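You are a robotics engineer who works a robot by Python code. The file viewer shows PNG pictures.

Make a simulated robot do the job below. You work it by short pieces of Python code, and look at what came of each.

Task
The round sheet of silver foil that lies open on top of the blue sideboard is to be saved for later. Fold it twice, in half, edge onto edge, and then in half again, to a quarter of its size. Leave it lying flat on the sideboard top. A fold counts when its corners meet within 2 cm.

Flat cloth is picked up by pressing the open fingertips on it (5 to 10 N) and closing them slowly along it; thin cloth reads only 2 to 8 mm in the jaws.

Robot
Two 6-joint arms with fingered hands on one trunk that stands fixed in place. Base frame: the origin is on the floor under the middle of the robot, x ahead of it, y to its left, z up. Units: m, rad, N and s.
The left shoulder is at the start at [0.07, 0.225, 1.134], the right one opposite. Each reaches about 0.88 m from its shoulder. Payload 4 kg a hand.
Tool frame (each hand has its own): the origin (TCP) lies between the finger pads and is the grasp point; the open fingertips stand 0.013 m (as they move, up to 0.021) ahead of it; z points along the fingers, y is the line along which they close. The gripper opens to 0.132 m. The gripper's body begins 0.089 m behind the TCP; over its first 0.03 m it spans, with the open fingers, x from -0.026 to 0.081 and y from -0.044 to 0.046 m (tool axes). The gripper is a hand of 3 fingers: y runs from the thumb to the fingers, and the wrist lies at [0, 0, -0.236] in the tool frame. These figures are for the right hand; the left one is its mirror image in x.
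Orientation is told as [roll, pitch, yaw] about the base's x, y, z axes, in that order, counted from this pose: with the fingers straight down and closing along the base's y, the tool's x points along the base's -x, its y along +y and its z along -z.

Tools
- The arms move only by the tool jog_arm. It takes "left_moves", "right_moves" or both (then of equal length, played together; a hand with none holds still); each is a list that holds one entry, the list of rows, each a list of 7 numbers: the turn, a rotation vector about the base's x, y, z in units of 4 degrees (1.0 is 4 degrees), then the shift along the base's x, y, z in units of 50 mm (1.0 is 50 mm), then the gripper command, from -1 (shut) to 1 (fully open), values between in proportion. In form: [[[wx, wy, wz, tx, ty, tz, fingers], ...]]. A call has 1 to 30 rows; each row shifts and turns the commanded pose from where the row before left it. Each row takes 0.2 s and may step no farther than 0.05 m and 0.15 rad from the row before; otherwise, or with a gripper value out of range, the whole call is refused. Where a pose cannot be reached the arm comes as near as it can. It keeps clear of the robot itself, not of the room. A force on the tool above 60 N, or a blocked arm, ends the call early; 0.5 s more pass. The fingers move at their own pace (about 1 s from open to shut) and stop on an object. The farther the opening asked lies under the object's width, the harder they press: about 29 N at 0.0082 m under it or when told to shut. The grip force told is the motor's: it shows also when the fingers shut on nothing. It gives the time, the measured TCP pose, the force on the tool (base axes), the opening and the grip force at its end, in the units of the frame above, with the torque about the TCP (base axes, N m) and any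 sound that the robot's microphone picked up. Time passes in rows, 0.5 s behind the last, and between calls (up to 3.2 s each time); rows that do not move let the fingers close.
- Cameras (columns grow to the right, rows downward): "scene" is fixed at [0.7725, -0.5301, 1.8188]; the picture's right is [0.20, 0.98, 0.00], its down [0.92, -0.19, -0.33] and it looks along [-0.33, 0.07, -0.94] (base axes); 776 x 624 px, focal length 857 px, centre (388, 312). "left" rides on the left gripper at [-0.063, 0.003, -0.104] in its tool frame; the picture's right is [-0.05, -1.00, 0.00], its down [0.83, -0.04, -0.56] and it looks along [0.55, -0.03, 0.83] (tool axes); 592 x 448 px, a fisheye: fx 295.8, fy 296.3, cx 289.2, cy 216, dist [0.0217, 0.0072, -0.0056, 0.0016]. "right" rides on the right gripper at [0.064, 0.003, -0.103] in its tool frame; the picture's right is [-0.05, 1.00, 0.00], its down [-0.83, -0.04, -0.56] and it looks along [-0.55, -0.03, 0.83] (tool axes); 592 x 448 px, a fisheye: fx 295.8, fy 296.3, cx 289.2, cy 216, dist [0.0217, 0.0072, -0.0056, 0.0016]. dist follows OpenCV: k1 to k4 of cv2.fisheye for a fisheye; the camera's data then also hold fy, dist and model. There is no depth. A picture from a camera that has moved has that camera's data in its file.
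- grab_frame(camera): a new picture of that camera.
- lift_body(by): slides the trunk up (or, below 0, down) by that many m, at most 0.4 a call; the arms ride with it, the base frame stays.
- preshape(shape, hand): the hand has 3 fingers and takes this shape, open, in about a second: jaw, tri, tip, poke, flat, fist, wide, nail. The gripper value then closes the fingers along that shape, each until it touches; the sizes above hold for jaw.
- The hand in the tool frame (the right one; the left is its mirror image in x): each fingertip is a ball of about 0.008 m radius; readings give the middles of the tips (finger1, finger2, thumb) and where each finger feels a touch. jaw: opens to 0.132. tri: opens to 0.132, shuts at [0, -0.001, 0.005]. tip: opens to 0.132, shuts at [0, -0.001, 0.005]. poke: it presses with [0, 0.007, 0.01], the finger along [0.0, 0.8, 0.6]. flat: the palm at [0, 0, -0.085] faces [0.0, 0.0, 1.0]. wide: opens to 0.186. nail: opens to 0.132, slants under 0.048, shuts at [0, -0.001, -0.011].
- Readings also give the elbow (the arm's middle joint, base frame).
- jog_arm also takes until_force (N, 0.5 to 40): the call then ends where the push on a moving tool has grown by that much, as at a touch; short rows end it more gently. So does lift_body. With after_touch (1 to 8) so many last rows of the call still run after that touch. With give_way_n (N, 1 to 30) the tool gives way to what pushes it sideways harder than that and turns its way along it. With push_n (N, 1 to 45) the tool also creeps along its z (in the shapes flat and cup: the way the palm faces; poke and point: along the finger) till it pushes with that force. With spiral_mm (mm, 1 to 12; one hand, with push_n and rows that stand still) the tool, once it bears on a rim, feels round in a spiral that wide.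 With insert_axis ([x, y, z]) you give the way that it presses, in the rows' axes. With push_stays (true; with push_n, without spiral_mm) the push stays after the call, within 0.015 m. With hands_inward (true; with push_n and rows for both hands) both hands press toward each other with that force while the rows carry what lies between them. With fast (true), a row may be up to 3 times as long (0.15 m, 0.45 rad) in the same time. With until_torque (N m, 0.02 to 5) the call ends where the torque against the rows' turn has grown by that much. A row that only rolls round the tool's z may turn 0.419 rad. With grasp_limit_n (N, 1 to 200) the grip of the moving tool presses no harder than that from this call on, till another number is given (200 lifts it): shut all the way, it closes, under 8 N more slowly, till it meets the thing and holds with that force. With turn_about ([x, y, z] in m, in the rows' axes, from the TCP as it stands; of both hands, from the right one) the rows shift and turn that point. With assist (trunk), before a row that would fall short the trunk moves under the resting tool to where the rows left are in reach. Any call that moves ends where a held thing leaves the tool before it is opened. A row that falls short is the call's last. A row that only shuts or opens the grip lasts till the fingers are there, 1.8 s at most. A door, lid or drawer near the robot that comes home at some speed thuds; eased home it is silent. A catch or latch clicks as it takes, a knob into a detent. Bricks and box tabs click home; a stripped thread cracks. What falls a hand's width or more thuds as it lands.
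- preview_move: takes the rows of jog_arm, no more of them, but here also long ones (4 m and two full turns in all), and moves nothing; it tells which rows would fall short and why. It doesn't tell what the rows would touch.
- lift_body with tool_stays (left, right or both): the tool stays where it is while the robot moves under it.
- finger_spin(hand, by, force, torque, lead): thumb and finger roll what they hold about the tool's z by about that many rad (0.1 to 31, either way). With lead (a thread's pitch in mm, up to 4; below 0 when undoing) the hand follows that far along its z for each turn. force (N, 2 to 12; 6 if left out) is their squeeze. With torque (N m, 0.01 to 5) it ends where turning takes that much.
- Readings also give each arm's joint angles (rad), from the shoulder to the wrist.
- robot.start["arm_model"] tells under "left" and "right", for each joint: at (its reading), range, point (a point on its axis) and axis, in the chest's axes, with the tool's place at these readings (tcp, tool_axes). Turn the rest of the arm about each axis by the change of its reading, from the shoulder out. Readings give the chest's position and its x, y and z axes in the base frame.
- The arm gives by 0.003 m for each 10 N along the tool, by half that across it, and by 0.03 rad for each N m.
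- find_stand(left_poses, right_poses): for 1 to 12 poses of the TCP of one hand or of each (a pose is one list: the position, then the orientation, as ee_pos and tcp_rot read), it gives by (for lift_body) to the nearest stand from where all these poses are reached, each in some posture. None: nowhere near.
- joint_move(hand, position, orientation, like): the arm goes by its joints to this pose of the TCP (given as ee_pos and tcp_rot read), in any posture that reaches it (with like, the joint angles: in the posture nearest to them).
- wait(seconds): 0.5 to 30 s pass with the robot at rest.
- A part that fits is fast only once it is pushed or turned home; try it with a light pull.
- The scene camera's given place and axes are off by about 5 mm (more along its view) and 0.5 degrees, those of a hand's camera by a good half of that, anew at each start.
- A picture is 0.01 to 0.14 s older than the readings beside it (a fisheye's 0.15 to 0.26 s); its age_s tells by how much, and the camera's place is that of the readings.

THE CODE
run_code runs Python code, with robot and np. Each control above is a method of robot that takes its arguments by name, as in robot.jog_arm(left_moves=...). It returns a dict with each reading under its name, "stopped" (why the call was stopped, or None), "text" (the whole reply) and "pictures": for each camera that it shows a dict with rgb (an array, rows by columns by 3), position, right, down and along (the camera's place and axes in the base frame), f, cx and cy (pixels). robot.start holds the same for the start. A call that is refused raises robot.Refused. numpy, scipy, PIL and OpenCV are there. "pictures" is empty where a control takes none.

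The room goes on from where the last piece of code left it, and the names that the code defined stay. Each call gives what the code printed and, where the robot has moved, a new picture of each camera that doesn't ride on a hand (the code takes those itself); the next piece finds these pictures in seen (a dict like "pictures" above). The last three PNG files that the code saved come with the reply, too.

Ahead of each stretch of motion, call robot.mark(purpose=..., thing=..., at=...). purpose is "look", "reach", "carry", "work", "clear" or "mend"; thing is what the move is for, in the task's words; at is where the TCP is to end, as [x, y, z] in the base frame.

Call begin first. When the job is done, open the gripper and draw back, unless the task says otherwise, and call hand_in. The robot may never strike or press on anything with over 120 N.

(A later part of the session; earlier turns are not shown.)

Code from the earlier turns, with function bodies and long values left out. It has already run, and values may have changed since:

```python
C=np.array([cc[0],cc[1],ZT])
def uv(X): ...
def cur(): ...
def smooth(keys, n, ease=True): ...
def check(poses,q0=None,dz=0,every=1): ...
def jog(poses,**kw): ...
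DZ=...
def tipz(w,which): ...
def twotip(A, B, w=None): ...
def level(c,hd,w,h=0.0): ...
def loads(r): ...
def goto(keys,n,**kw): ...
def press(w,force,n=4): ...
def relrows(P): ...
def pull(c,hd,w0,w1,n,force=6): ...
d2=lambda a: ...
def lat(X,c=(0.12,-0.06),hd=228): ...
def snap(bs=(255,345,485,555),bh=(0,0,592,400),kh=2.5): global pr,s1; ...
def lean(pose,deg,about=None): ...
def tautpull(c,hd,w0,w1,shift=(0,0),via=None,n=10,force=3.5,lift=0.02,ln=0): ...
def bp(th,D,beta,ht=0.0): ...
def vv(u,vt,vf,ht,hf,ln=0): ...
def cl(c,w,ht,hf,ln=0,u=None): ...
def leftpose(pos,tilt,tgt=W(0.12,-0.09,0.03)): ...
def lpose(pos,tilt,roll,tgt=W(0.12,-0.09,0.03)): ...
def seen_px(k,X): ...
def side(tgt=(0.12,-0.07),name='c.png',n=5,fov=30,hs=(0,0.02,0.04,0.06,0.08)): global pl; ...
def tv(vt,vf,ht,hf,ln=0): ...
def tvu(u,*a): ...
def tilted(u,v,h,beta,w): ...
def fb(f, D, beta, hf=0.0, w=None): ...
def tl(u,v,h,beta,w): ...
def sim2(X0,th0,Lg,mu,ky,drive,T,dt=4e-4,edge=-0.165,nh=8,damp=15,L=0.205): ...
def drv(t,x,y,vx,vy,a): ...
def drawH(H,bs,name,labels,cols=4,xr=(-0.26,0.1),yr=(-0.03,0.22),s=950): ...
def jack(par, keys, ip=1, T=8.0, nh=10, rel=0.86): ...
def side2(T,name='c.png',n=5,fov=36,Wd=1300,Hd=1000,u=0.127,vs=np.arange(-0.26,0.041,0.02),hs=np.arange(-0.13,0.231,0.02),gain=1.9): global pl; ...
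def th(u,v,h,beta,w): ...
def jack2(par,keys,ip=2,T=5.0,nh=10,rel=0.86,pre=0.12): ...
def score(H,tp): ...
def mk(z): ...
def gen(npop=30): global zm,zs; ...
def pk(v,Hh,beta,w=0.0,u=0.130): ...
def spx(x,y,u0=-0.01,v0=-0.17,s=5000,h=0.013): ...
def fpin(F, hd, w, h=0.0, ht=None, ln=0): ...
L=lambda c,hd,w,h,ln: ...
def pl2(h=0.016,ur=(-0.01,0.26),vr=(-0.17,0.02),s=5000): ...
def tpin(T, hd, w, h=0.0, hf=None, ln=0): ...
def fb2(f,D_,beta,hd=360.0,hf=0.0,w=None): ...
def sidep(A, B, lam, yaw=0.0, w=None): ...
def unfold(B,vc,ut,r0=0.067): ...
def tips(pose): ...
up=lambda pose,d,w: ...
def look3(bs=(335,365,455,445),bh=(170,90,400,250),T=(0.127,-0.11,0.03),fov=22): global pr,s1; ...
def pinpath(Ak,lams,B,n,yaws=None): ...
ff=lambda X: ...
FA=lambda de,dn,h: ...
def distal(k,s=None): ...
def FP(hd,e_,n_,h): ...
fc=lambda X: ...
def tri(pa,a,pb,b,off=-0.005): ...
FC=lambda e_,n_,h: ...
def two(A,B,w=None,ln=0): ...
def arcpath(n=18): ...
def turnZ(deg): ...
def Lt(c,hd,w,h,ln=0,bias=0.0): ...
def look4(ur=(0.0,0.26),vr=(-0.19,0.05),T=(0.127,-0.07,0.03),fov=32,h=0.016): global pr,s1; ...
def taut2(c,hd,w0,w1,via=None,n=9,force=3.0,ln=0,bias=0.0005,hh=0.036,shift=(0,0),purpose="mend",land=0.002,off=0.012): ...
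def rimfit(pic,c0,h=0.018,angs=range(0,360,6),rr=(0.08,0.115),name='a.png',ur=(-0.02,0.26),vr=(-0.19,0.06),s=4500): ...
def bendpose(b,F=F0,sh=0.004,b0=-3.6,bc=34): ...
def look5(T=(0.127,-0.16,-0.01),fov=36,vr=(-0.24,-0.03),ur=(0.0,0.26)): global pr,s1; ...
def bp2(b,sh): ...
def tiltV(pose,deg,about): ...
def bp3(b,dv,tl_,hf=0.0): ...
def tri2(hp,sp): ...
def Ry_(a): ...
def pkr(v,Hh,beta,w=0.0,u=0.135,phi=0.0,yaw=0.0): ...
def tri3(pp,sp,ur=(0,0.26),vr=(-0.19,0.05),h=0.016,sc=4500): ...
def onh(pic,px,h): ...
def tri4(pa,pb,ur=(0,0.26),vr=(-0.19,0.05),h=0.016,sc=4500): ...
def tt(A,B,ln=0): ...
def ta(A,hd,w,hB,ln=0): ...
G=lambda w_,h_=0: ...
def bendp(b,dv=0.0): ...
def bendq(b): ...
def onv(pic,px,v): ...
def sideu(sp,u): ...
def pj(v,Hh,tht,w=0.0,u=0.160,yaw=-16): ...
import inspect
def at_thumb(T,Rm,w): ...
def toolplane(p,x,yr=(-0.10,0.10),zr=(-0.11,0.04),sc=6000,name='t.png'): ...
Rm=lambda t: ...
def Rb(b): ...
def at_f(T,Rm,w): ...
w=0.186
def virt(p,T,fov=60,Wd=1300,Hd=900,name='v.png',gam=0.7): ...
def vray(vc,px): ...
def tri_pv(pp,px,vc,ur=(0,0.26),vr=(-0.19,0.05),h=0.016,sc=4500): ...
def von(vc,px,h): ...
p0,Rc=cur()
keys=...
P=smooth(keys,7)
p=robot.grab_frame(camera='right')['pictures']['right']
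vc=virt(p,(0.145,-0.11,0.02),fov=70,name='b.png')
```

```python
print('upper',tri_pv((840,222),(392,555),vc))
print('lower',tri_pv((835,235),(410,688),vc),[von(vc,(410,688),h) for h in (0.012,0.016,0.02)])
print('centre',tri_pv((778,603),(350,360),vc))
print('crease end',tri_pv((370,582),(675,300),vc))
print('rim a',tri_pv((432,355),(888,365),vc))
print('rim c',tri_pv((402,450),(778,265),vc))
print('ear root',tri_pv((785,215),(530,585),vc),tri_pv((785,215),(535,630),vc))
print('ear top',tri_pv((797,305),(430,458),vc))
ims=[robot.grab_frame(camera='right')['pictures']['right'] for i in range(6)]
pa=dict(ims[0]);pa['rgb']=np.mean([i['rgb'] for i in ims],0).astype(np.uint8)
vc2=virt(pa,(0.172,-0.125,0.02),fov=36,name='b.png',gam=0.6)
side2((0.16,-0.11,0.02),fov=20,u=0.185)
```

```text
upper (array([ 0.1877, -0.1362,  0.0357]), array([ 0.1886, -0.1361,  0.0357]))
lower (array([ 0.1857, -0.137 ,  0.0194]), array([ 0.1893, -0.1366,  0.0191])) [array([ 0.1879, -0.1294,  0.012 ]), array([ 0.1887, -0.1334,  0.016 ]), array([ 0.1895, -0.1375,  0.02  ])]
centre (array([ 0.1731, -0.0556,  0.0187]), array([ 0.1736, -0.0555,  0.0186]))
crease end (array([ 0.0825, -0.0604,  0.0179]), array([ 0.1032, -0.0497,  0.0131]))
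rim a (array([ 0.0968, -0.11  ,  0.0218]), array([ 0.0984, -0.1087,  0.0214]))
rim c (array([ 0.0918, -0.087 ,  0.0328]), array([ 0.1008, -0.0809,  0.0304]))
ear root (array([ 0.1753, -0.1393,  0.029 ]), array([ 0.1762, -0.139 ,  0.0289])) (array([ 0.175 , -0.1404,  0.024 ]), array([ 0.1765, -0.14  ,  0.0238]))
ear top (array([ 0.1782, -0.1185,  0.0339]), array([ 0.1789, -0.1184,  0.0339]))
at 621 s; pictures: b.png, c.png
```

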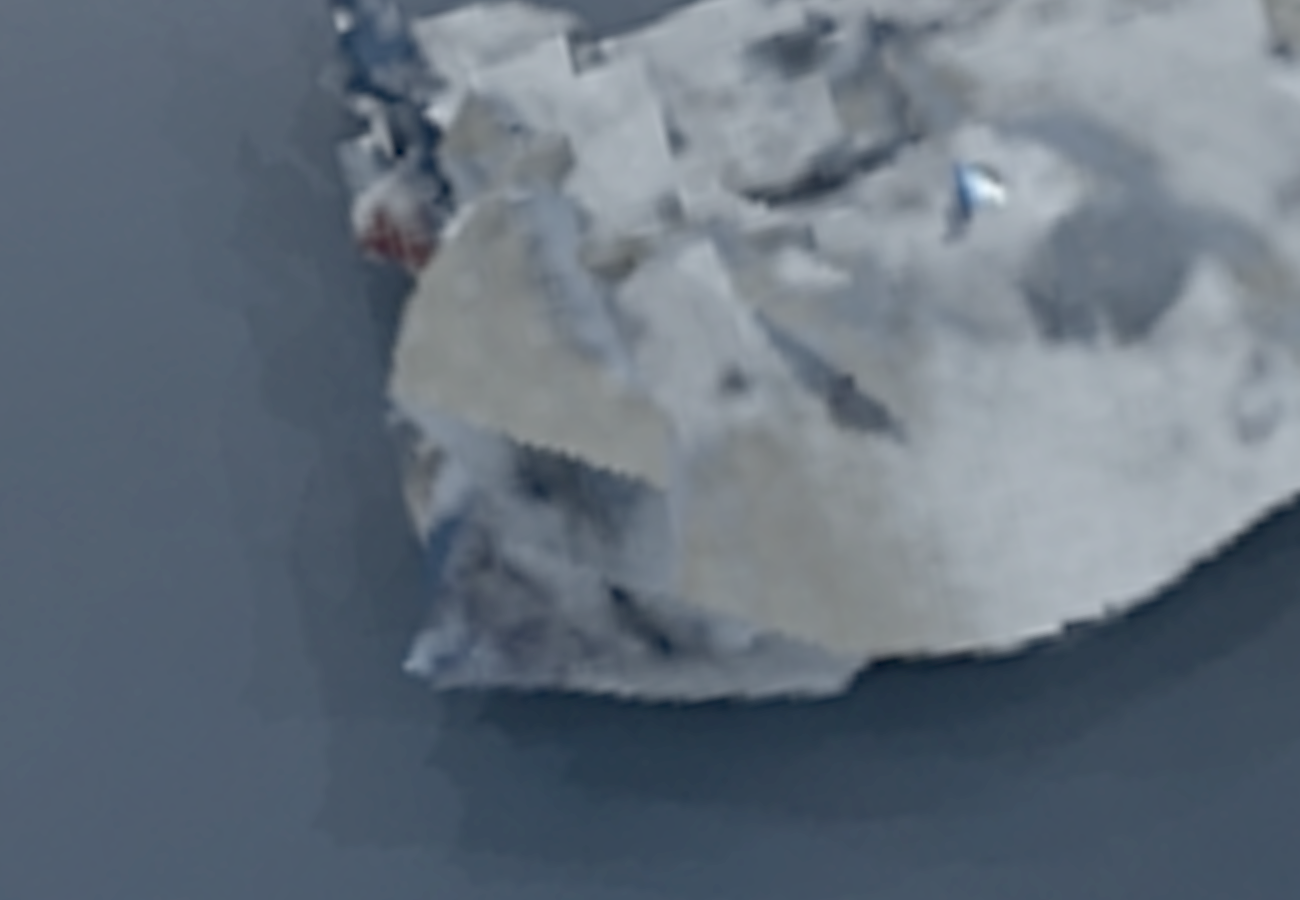

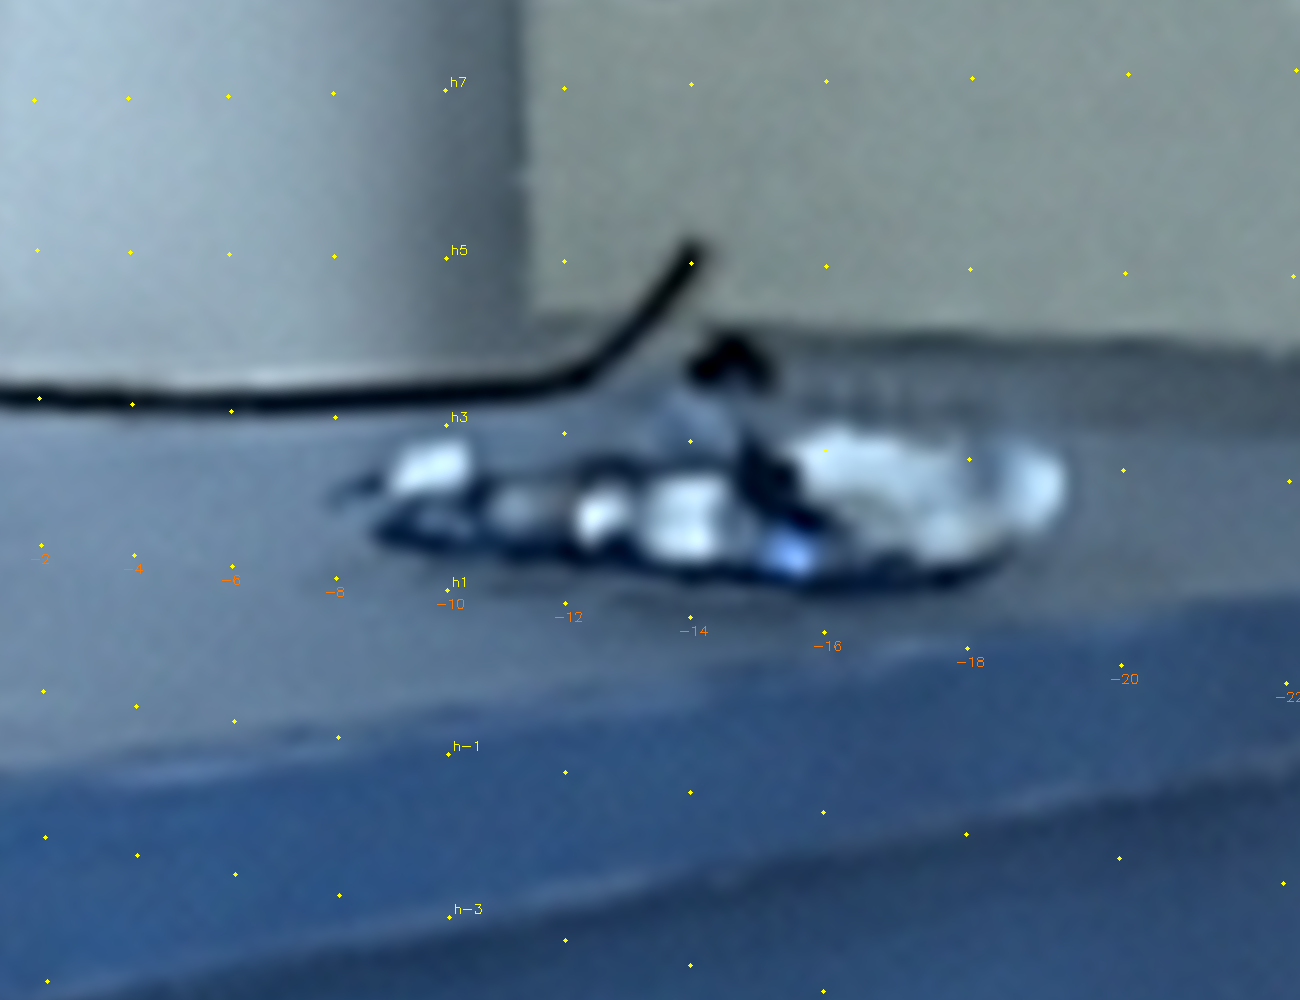

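```python
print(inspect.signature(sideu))
for px in [(800,445),(840,428),(900,438),(960,450),(1030,445),(1062,485),(430,440),(700,395),(620,455)]:
    print(px,[np.round(sideu(px,u),4) for u in (0.085,0.10,0.165,0.185)])
for px in [(675,300),(705,295),(778,265),(808,310),(840,318),(888,365),(902,430),(857,530)]:
    print(px,[von(vc,px,h) for h in (0.015,0.02,0.025,0.03)])
print(level((0.137,-0.107),298,0.074))
print(tips(level((0.137,-0.107),298,0.074)))
print(tips(Lt((0.137,-0.107),298,0.074,0.02,3)))
```

```text
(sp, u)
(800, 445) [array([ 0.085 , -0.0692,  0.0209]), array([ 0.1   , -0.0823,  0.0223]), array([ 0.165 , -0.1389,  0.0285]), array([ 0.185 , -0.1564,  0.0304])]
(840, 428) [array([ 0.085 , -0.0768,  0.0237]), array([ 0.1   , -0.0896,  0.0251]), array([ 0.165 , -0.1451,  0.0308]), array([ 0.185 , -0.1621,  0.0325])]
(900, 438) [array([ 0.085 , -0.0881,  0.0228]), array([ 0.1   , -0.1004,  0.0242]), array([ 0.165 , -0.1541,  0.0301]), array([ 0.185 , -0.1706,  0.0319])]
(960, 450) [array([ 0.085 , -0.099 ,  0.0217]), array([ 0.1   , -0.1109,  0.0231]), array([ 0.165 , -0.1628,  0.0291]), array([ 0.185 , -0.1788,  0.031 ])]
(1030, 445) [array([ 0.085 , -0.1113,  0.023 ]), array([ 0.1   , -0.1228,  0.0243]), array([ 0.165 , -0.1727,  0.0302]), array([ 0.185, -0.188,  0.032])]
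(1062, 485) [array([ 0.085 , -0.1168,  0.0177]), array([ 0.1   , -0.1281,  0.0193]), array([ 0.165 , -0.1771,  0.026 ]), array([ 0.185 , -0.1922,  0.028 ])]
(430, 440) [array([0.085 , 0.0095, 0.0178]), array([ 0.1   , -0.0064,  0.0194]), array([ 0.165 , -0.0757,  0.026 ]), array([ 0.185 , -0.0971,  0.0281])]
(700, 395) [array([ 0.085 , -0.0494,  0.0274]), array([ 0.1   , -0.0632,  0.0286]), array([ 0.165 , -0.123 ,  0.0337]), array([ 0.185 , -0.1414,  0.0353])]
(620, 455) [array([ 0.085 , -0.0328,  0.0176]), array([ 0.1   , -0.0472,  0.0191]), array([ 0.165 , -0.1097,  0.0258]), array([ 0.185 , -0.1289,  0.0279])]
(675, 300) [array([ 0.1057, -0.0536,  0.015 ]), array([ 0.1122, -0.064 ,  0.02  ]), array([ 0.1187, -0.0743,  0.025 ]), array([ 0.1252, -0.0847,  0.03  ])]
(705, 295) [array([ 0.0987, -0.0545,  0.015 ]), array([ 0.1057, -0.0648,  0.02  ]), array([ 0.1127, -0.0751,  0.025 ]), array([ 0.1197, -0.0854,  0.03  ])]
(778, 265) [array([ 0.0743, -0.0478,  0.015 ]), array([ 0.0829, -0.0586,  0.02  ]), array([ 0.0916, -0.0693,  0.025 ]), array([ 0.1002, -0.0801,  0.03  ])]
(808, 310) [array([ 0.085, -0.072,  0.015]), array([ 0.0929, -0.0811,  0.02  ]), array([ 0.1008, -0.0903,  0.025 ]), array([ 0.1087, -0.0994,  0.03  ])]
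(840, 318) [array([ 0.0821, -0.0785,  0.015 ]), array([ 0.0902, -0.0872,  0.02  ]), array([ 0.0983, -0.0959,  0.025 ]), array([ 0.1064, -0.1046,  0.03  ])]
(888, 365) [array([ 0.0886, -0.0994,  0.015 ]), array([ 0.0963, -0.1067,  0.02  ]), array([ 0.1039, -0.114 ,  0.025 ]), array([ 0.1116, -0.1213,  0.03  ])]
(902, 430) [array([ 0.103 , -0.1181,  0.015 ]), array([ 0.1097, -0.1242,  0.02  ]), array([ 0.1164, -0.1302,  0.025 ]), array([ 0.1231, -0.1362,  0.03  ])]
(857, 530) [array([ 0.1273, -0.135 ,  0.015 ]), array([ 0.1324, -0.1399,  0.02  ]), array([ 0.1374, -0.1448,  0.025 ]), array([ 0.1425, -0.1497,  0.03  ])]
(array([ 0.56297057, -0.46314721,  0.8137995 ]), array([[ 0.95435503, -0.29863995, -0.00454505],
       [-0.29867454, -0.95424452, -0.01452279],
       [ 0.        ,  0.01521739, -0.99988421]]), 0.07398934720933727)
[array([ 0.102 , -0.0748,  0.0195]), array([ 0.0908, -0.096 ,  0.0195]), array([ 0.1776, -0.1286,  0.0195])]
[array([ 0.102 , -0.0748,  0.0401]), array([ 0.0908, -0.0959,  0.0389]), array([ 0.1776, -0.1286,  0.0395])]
at 621 s; pictures: none, as the robot has not moved
```

```python
p0,Rc=cur()
uc=0.1635
keys=[(p0,Rc,w),
 at_f((0.154,-0.067,0.074),Rb(45.5),w),
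 at_f((uc-0.001,-0.063,0.052),Rb(45),w)]
P=smooth(keys,6)
robot.mark(purpose='work',thing='silver foil, pressing the corner flat',at=list(map(float,at_f((uc,-0.062,0.018),Rb(45),w)[0])))
P+=[at_f((uc,-0.0625,h),Rb(45),w) for h in list(np.arange(0.046,0.027,-0.0045))+list(np.arange(0.0255,0.009,-0.0015))]
check(P,dz=DZ,every=7)
r=jog(P,until_force=6)
print(tips(cur()+(w,)))
look4()
p=robot.grab_frame(camera='right')['pictures']['right']
vc=virt(p,(0.165,-0.115,0.015),fov=75,name='b.png')
```

```text
0 [ 0.1421 -0.1358  0.0094] [ 2.46  0.56  2.14  0.8   0.85 -0.64] err 0.0 0.0 elb [-0.01 -0.35  0.45] wr [ 0.14 -0.3   0.18] oven 0.265
7 [ 0.1635 -0.1258 -0.0394] [ 2.26  0.41  2.    0.77  0.77 -0.46] err 0.0 0.0 elb [ 0.05 -0.34  0.42] wr [ 0.16 -0.29  0.13] oven 0.29
14 [ 0.1635 -0.1258 -0.0599] [ 2.2   0.4   1.98  0.73  0.77 -0.39] err 0.0 0.0 elb [ 0.07 -0.34  0.41] wr [ 0.16 -0.29  0.11] oven 0.292
21 [ 0.1635 -0.1258 -0.0704] [ 2.16  0.39  1.96  0.71  0.77 -0.36] err 0.0 0.0 elb [ 0.07 -0.33  0.4 ] wr [ 0.16 -0.29  0.1 ] oven 0.293
t 627.1 stop stopped in row 22 (right hand): the force on the tool changed by as much as was asked; the commanded pose now lies on the row's line, as far along as the tool got uvh [ 0.1641 -0.1255 -0.0635] rpy [  45.6    0.2 -135.4] F(uvz) [-0.8 -0.1  4.7] T [-0.1, -0.24, -0.03] w 0.1855 gf 0.0
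  tips [[0.011, 0.1022, -0.0119], [-0.0118, 0.1018, -0.0127], [0.0, -0.1022, -0.0161]] q [2.182, 0.389, 0.0, 1.972, 0.709, 0.782, -0.368] elbow [ 0.0502 -0.3513  0.411 ] chest [0.0192, -0.0006, 1.0541]
   {'right_touch': [[0.0115, 0.0954, -0.0071], None, None], "right joints allow a turn about the tool's z of": [3.316, -2.618], 'stopped in row 22 (right hand)': "the force on the tool changed by as much as was asked; the commanded pose now lies on the row's line, as far along as the tool got"}
[array([ 0.1759, -0.0629,  0.0181]), array([ 0.1519, -0.0629,  0.018 ]), array([ 0.1643, -0.2081, -0.1254])]
at 627 s; pictures: scene, a.png, c.png, b.png
```

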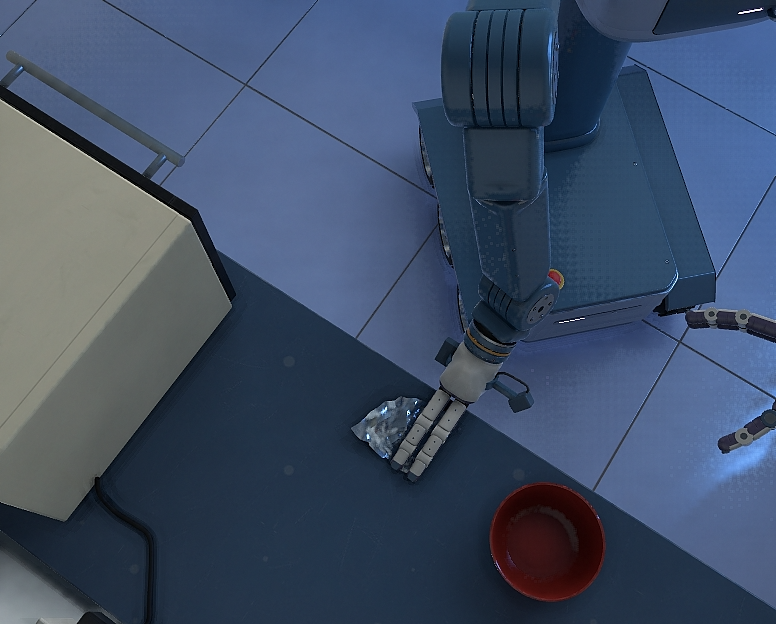

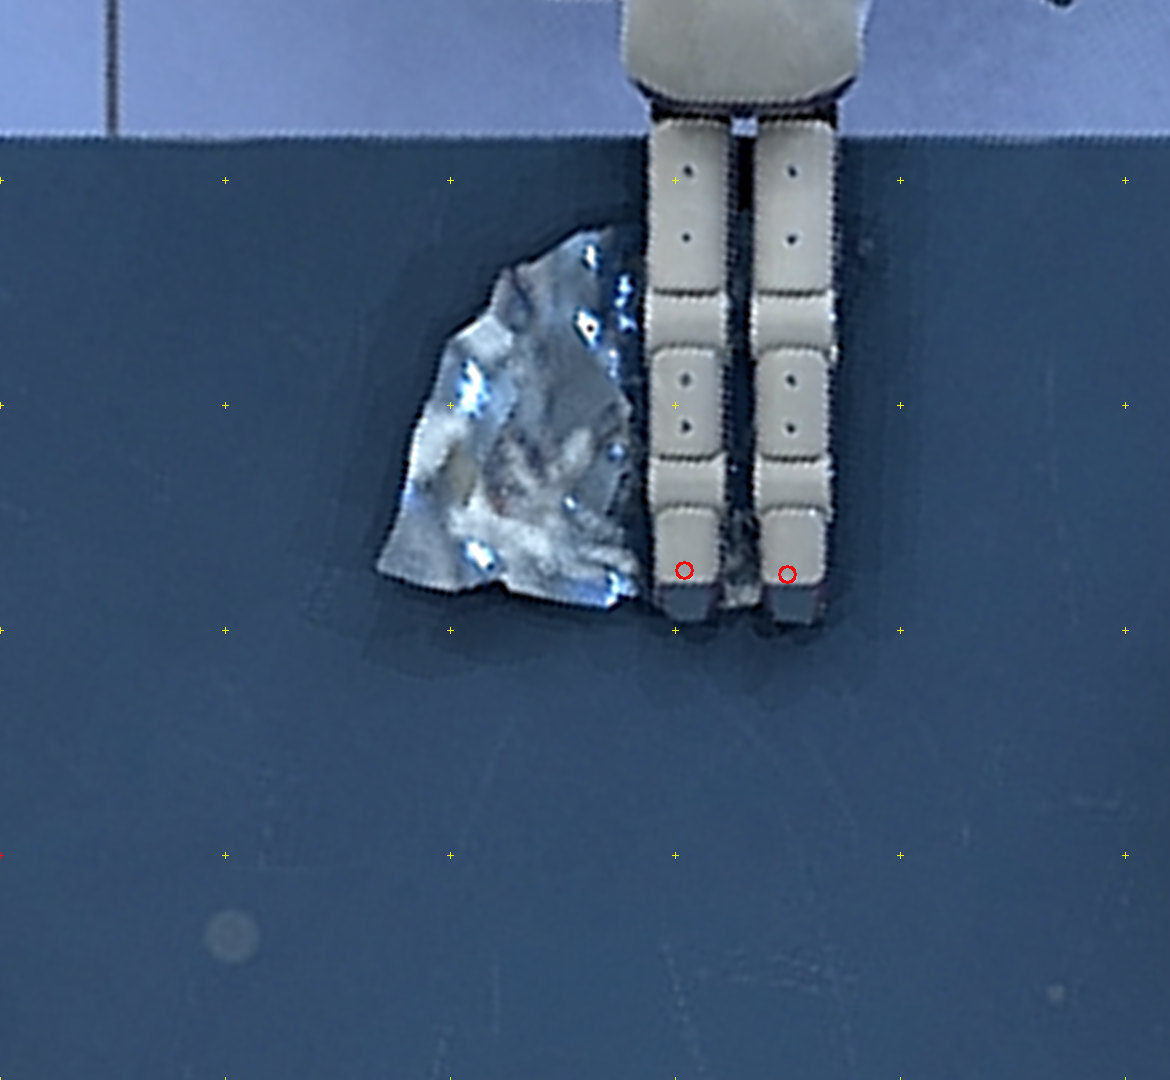

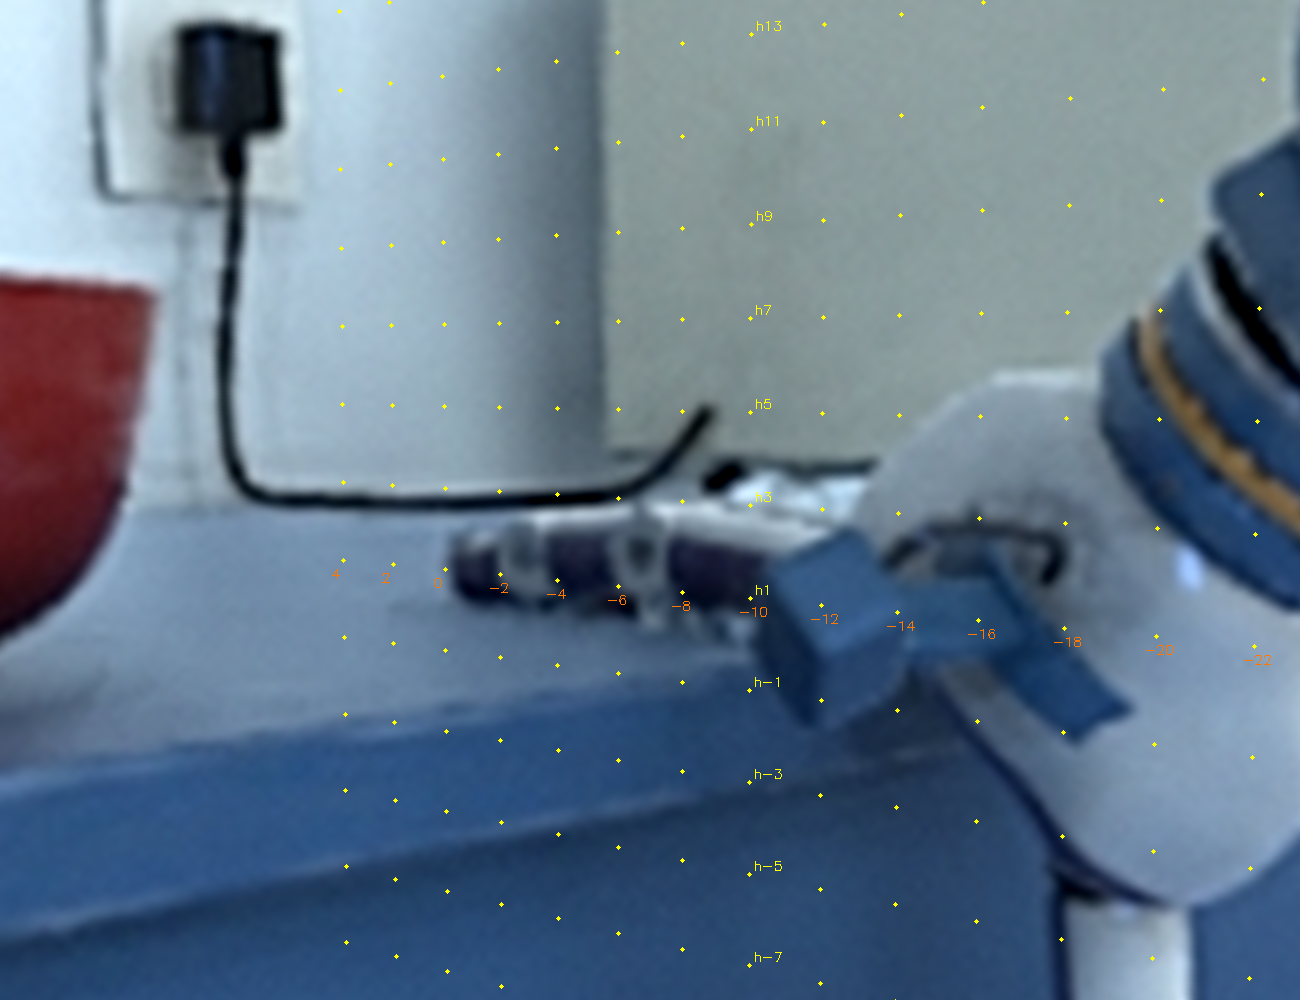

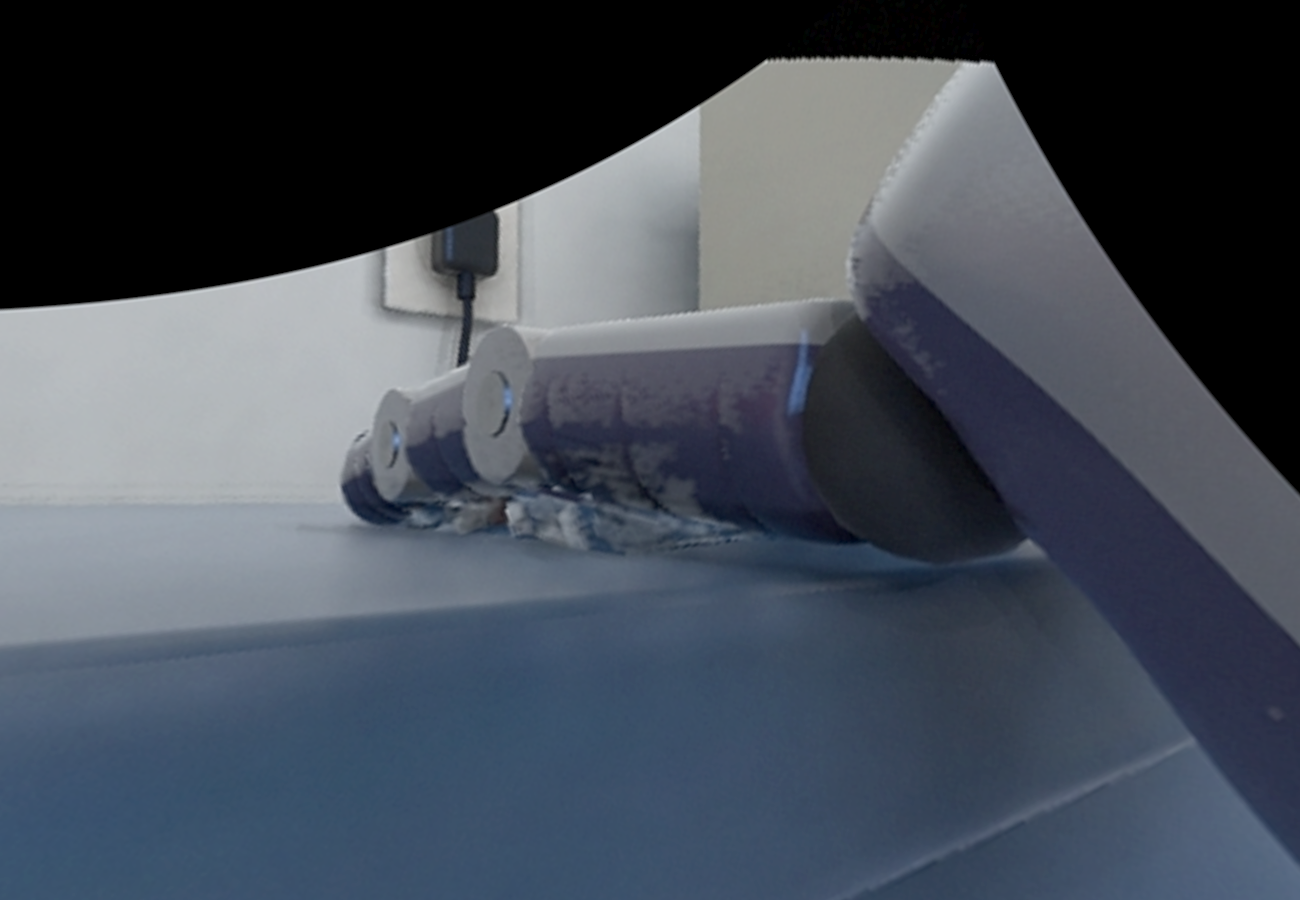

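```python
p0,Rc=cur()
keys=[(p0,Rc,w),
 at_f((0.164,-0.064,0.045),Rb(45.5),w),
 at_f((0.156,-0.072,0.074),Rb(46),w),
 at_f((0.140,-0.085,0.095),Rb(46),w)]
P=smooth(keys,8)
robot.mark(purpose='clear',thing='silver foil',at=list(map(float,P[-1][0])))
r=jog(P)
look4()
ims=[robot.grab_frame(camera='right')['pictures']['right'] for i in range(6)]
pa=dict(ims[0]);pa['rgb']=np.mean([i['rgb'] for i in ims],0).astype(np.uint8)
vc=virt(pa,(0.145,-0.11,0.02),fov=55,name='b.png',gam=0.6)
side2((0.15,-0.10,0.02),fov=20,u=0.14)
```

```text
t 629.2 stop None uvh [ 0.1384 -0.1482  0.0116] rpy [  45.6    0.1 -135.7] F(uvz) [-0.3  0.  -0.6] T [0.0, -0.01, 0.01] w 0.185 gf 0.0
  tips [[0.012, 0.1014, -0.0122], [-0.0118, 0.101, -0.0126], [0.0, -0.1022, -0.0161]] q [2.477, 0.557, 0.0, 2.178, 0.801, 0.88, -0.62] elbow [-0.0286 -0.3645  0.46  ] chest [0.0195, -0.0011, 1.0542]
   {"right joints allow a turn about the tool's z of": [3.491, -2.269]}
at 629 s; pictures: scene, a.png, b.png, c.png
```

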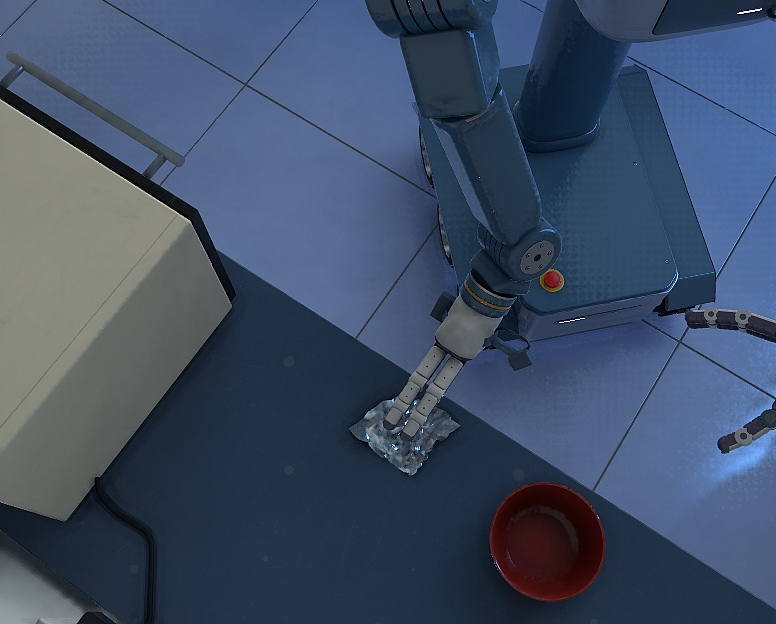

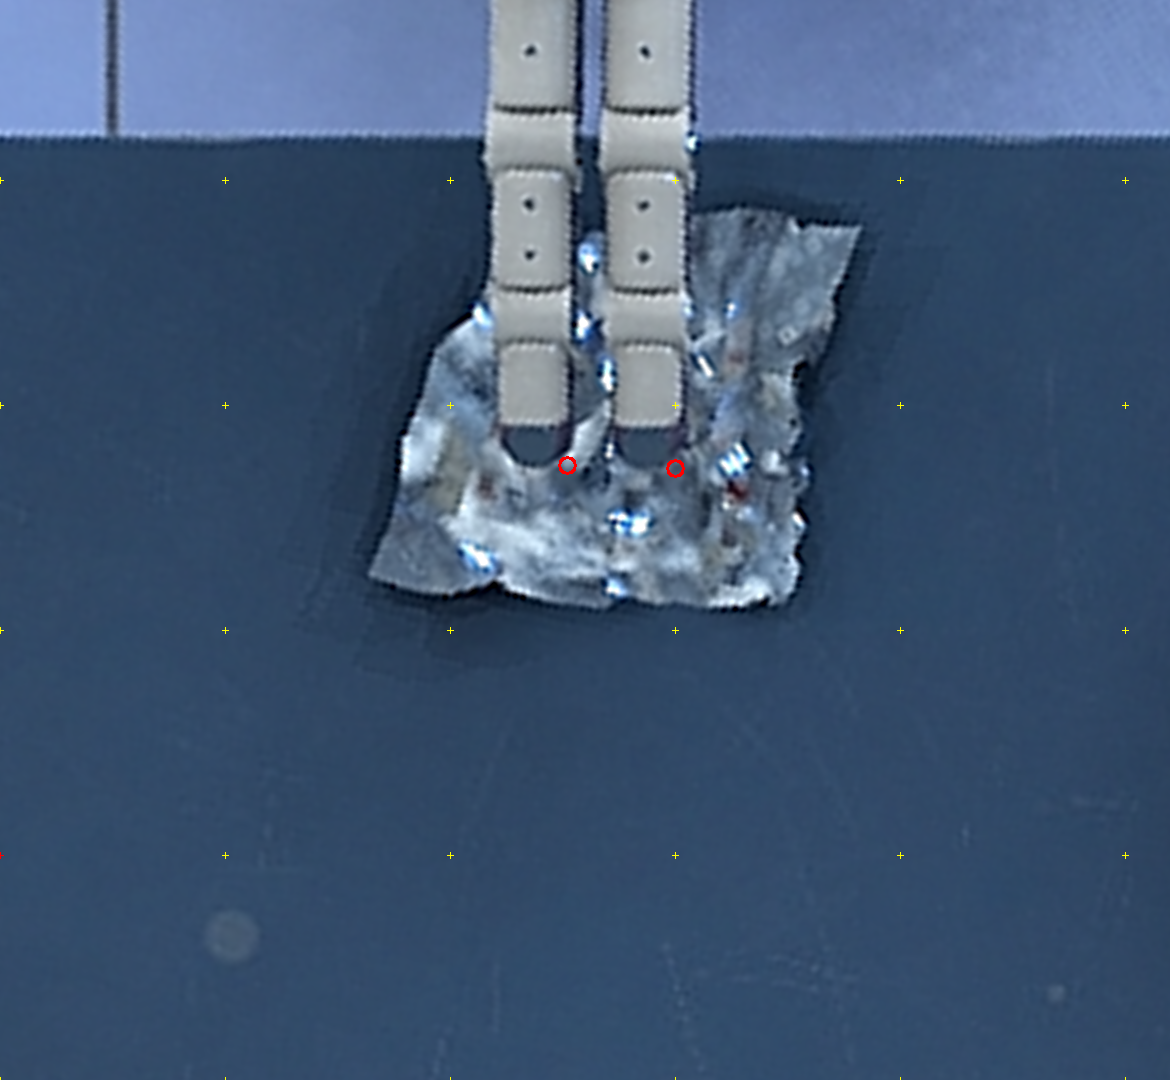

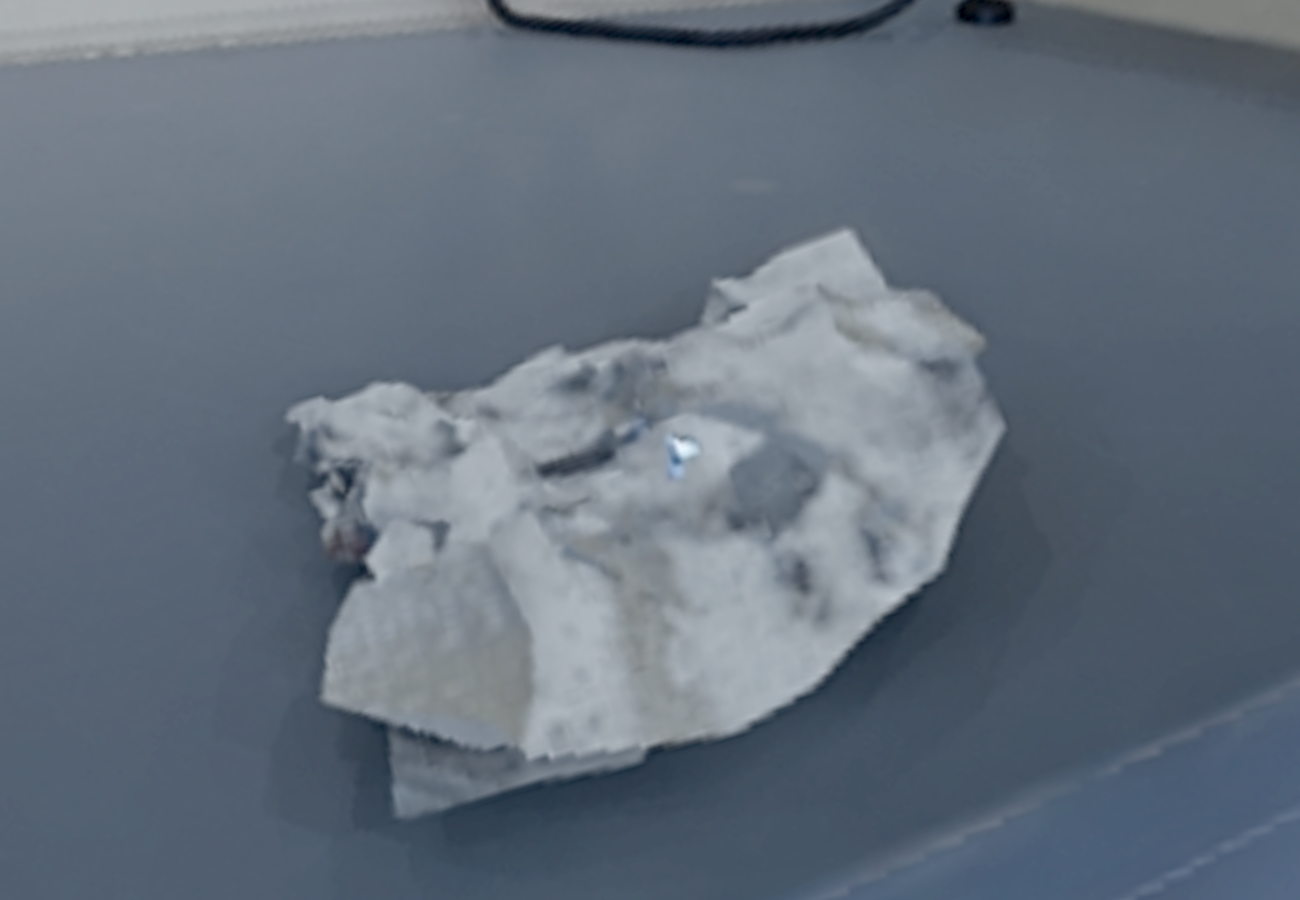

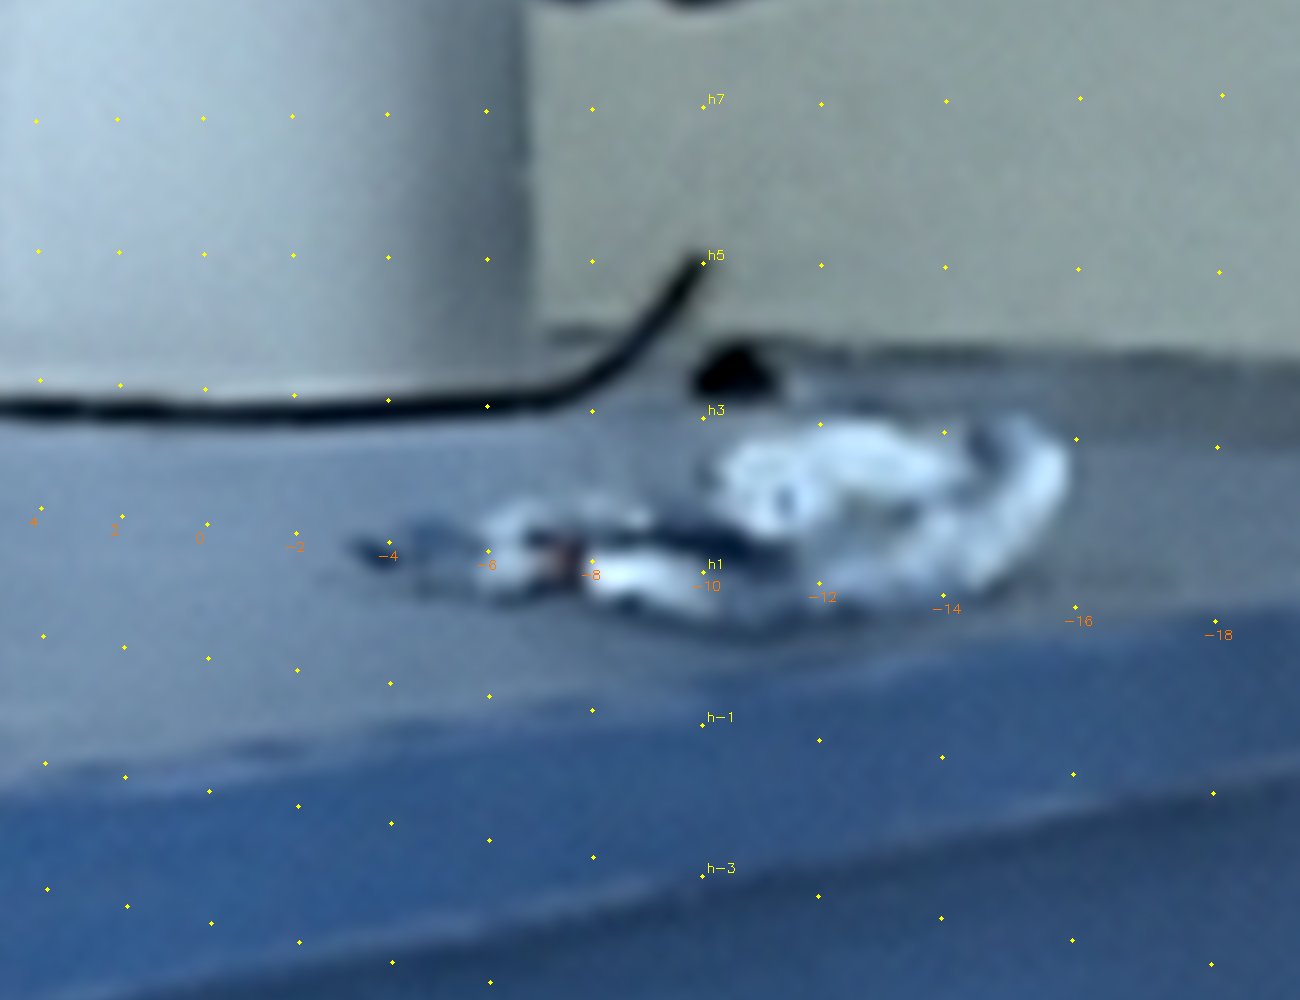

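```python
a,b=tri_pv((860,227),(322,700),vc);up=(a+b)/2;print('upper',a,b)
for h in (0.010,0.012,0.015):
    lo=von(vc,(397,815),h);print('lower',lo,np.linalg.norm(lo-up))
print('centre',tri_pv((790,595),(288,415),vc))
print('crease end',tri_pv((370,575),(850,230),vc))
print('rim a',tri_pv((435,352),(985,345),vc))
print('rim b',tri_pv((403,440),(925,292),vc))
print('rim front',tri_pv((740,208),(645,748),vc),tri_pv((790,220),(530,755),vc))
for px in [(740,442),(860,420),(1015,412),(1068,460)]:
    print(px,[np.round(sideu(px,u),4) for u in (0.085,0.10,0.115)])
```

```text
upper [ 0.1914 -0.1381  0.0223] [ 0.1896 -0.1384  0.0224]
lower [ 0.1854 -0.1403  0.01  ] 0.013517951028169915
lower [ 0.1859 -0.1424  0.012 ] 0.01206254533670237
lower [ 0.1866 -0.1455  0.015 ] 0.011036077201614723
centre (array([ 0.1751, -0.0588,  0.0089]), array([ 0.1742, -0.0589,  0.0089]))
crease end (array([ 0.0831, -0.0614,  0.0217]), array([ 0.0822, -0.062 ,  0.022 ]))
rim a (array([ 0.0977, -0.1104,  0.0231]), array([ 0.0973, -0.1107,  0.0233]))
rim b (array([ 0.0905, -0.0911,  0.0226]), array([ 0.0906, -0.091 ,  0.0225]))
rim front (array([ 0.1641, -0.1447,  0.0118]), array([ 0.1643, -0.1447,  0.0118])) (array([ 0.1754, -0.1418,  0.013 ]), array([ 0.174 , -0.1422,  0.0131]))
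(740, 442) [array([ 0.085 , -0.0568,  0.0222]), array([ 0.1   , -0.0703,  0.0236]), array([ 0.115 , -0.0839,  0.025 ])]
(860, 420) [array([ 0.085 , -0.08  ,  0.0265]), array([ 0.1   , -0.0927,  0.0277]), array([ 0.115 , -0.1054,  0.0289])]
(1015, 412) [array([ 0.085 , -0.1081,  0.0288]), array([ 0.1   , -0.1197,  0.0299]), array([ 0.115 , -0.1314,  0.031 ])]
(1068, 460) [array([ 0.085 , -0.1173,  0.0226]), array([ 0.1   , -0.1286,  0.0239]), array([ 0.115 , -0.1399,  0.0253])]
at 629 s; pictures: none, as the robot has not moved
```

```python
p0,Rc=cur()
uc=0.116
keys=[(p0,Rc,w),
 at_f((0.124,-0.072,0.074),Rb(45.5),w),
 at_f((uc,-0.064,0.050),Rb(45),w)]
P=smooth(keys,6)
robot.mark(purpose='reach',thing='silver foil, far rim of the quarter',at=list(map(float,P[-1][0])))
r=jog(P)
ims=[robot.grab_frame(camera='right')['pictures']['right'] for i in range(6)]
pa=dict(ims[0]);pa['rgb']=np.mean([i['rgb'] for i in ims],0).astype(np.uint8)
vc=virt(pa,(0.143,-0.125,0.015),fov=70,name='b.png',gam=0.6)
print(uv(vc['c0']))
```

```text
t 630.8 stop None uvh [ 0.1165 -0.1268 -0.0298] rpy [  45.    -0.2 -135. ] F(uvz) [-0.4  0.9 -0.7] T [0.02, -0.02, 0.01] w 0.185 gf 0.1
  tips [[0.012, 0.1014, -0.0122], [-0.0118, 0.101, -0.0126], [0.0, -0.1022, -0.0161]] q [2.368, 0.693, 0.0, 2.101, 0.66, 0.892, -0.641] elbow [-0.0497 -0.3404  0.4201] chest [0.0199, -0.0008, 1.0542]
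   {"right joints allow a turn about the tool's z of": [3.491, -2.269]}
[[ 0.181  -0.1968  0.0459]]
at 631 s; pictures: scene, b.png
```

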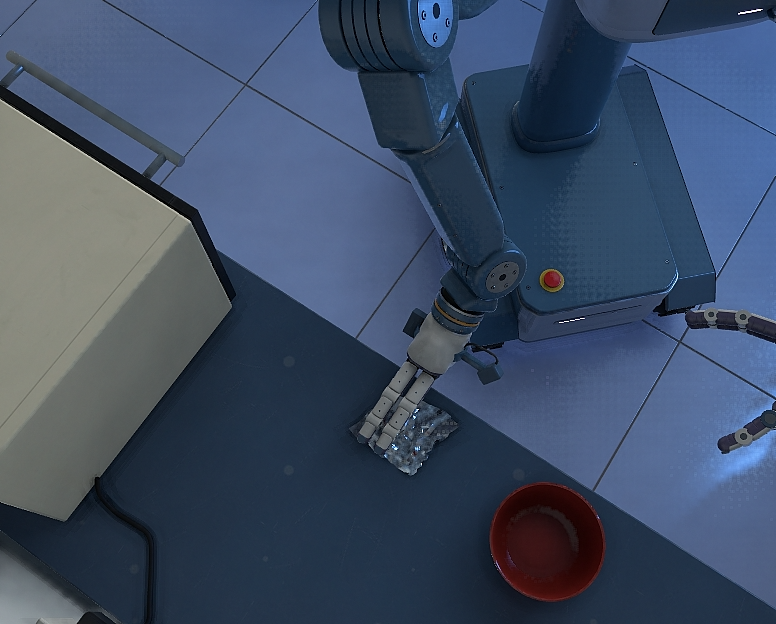

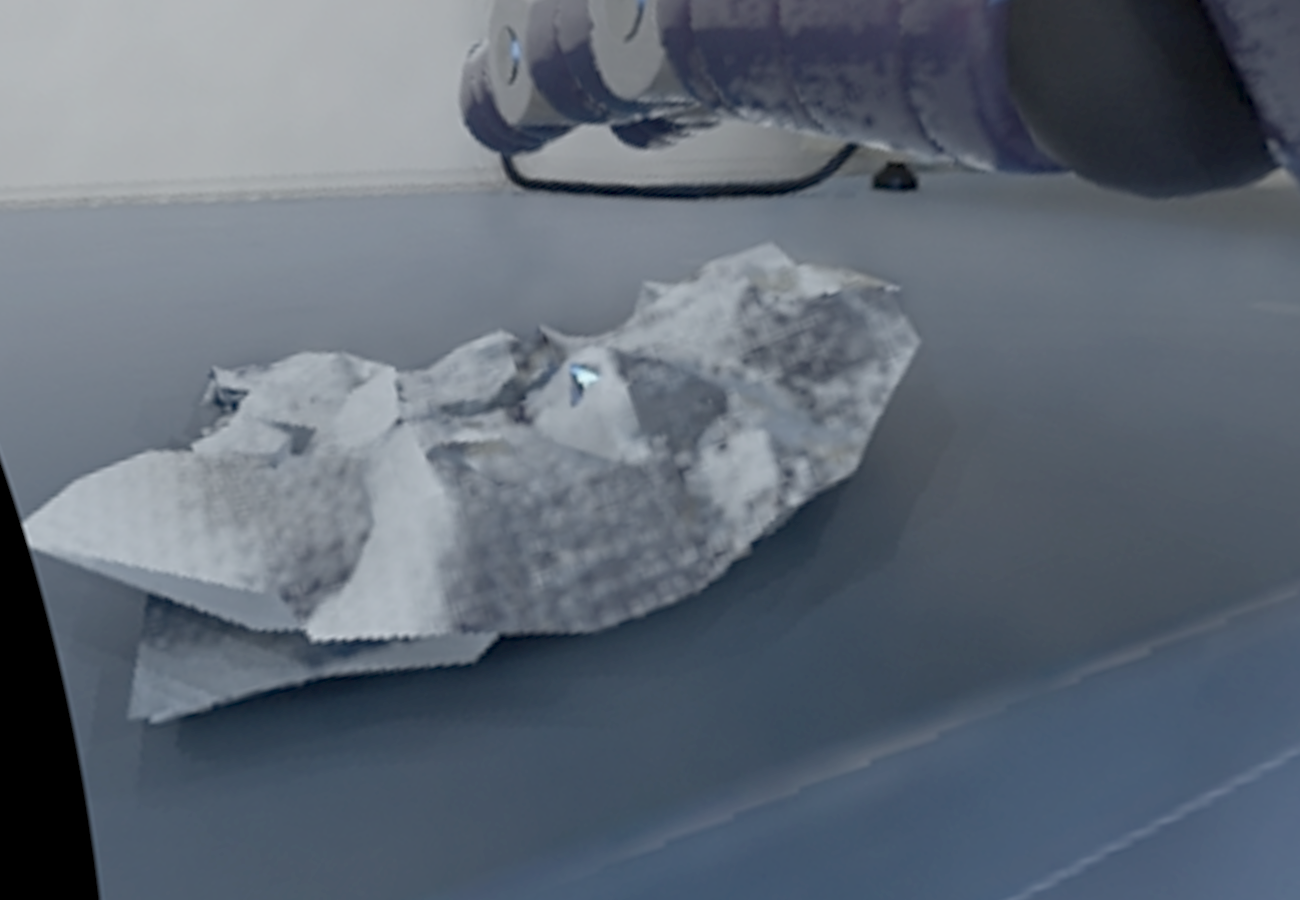

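```python
P=[at_f((uc,-0.0635,h),Rb(45),w) for h in list(np.arange(0.045,0.027,-0.0045))+list(np.arange(0.0255,0.009,-0.0015))]
robot.mark(purpose='work',thing='silver foil, pressing the far rim flat',at=list(map(float,at_f((uc,-0.0635,0.018),Rb(45),w)[0])))
r=jog(P,until_force=4)
print(tips(cur()+(w,)))
look4()
p=robot.grab_frame(camera='right')['pictures']['right']
vc=virt(p,(0.15,-0.115,0.015),fov=75,name='b.png')
```

```text
t 633.9 stop stopped in row 13 (right hand): the force on the tool changed by as much as was asked; the commanded pose now lies on the row's line, as far along as the tool got uvh [ 0.1181 -0.1271 -0.0645] rpy [  45.5   -0.1 -135.5] F(uvz) [-0.4 -0.2  1.1] T [-0.05, -0.02, -0.01] w 0.1853 gf 0.0
  tips [[0.012, 0.1022, -0.0129], [-0.0119, 0.1024, -0.0118], [0.0, -0.1022, -0.0161]] q [2.239, 0.627, 0.0, 2.054, 0.583, 0.885, -0.482] elbow [-0.0175 -0.3292  0.4026] chest [0.0195, -0.0008, 1.0542]
   {"right joints allow a turn about the tool's z of": [3.491, -2.443], 'stopped in row 13 (right hand)': "the force on the tool changed by as much as was asked; the commanded pose now lies on the row's line, as far along as the tool got"}
[array([ 0.13  , -0.0644,  0.0169]), array([ 0.106 , -0.0645,  0.017 ]), array([ 0.1182, -0.2097, -0.1263])]
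at 634 s; pictures: scene, a.png, c.png, b.png
```

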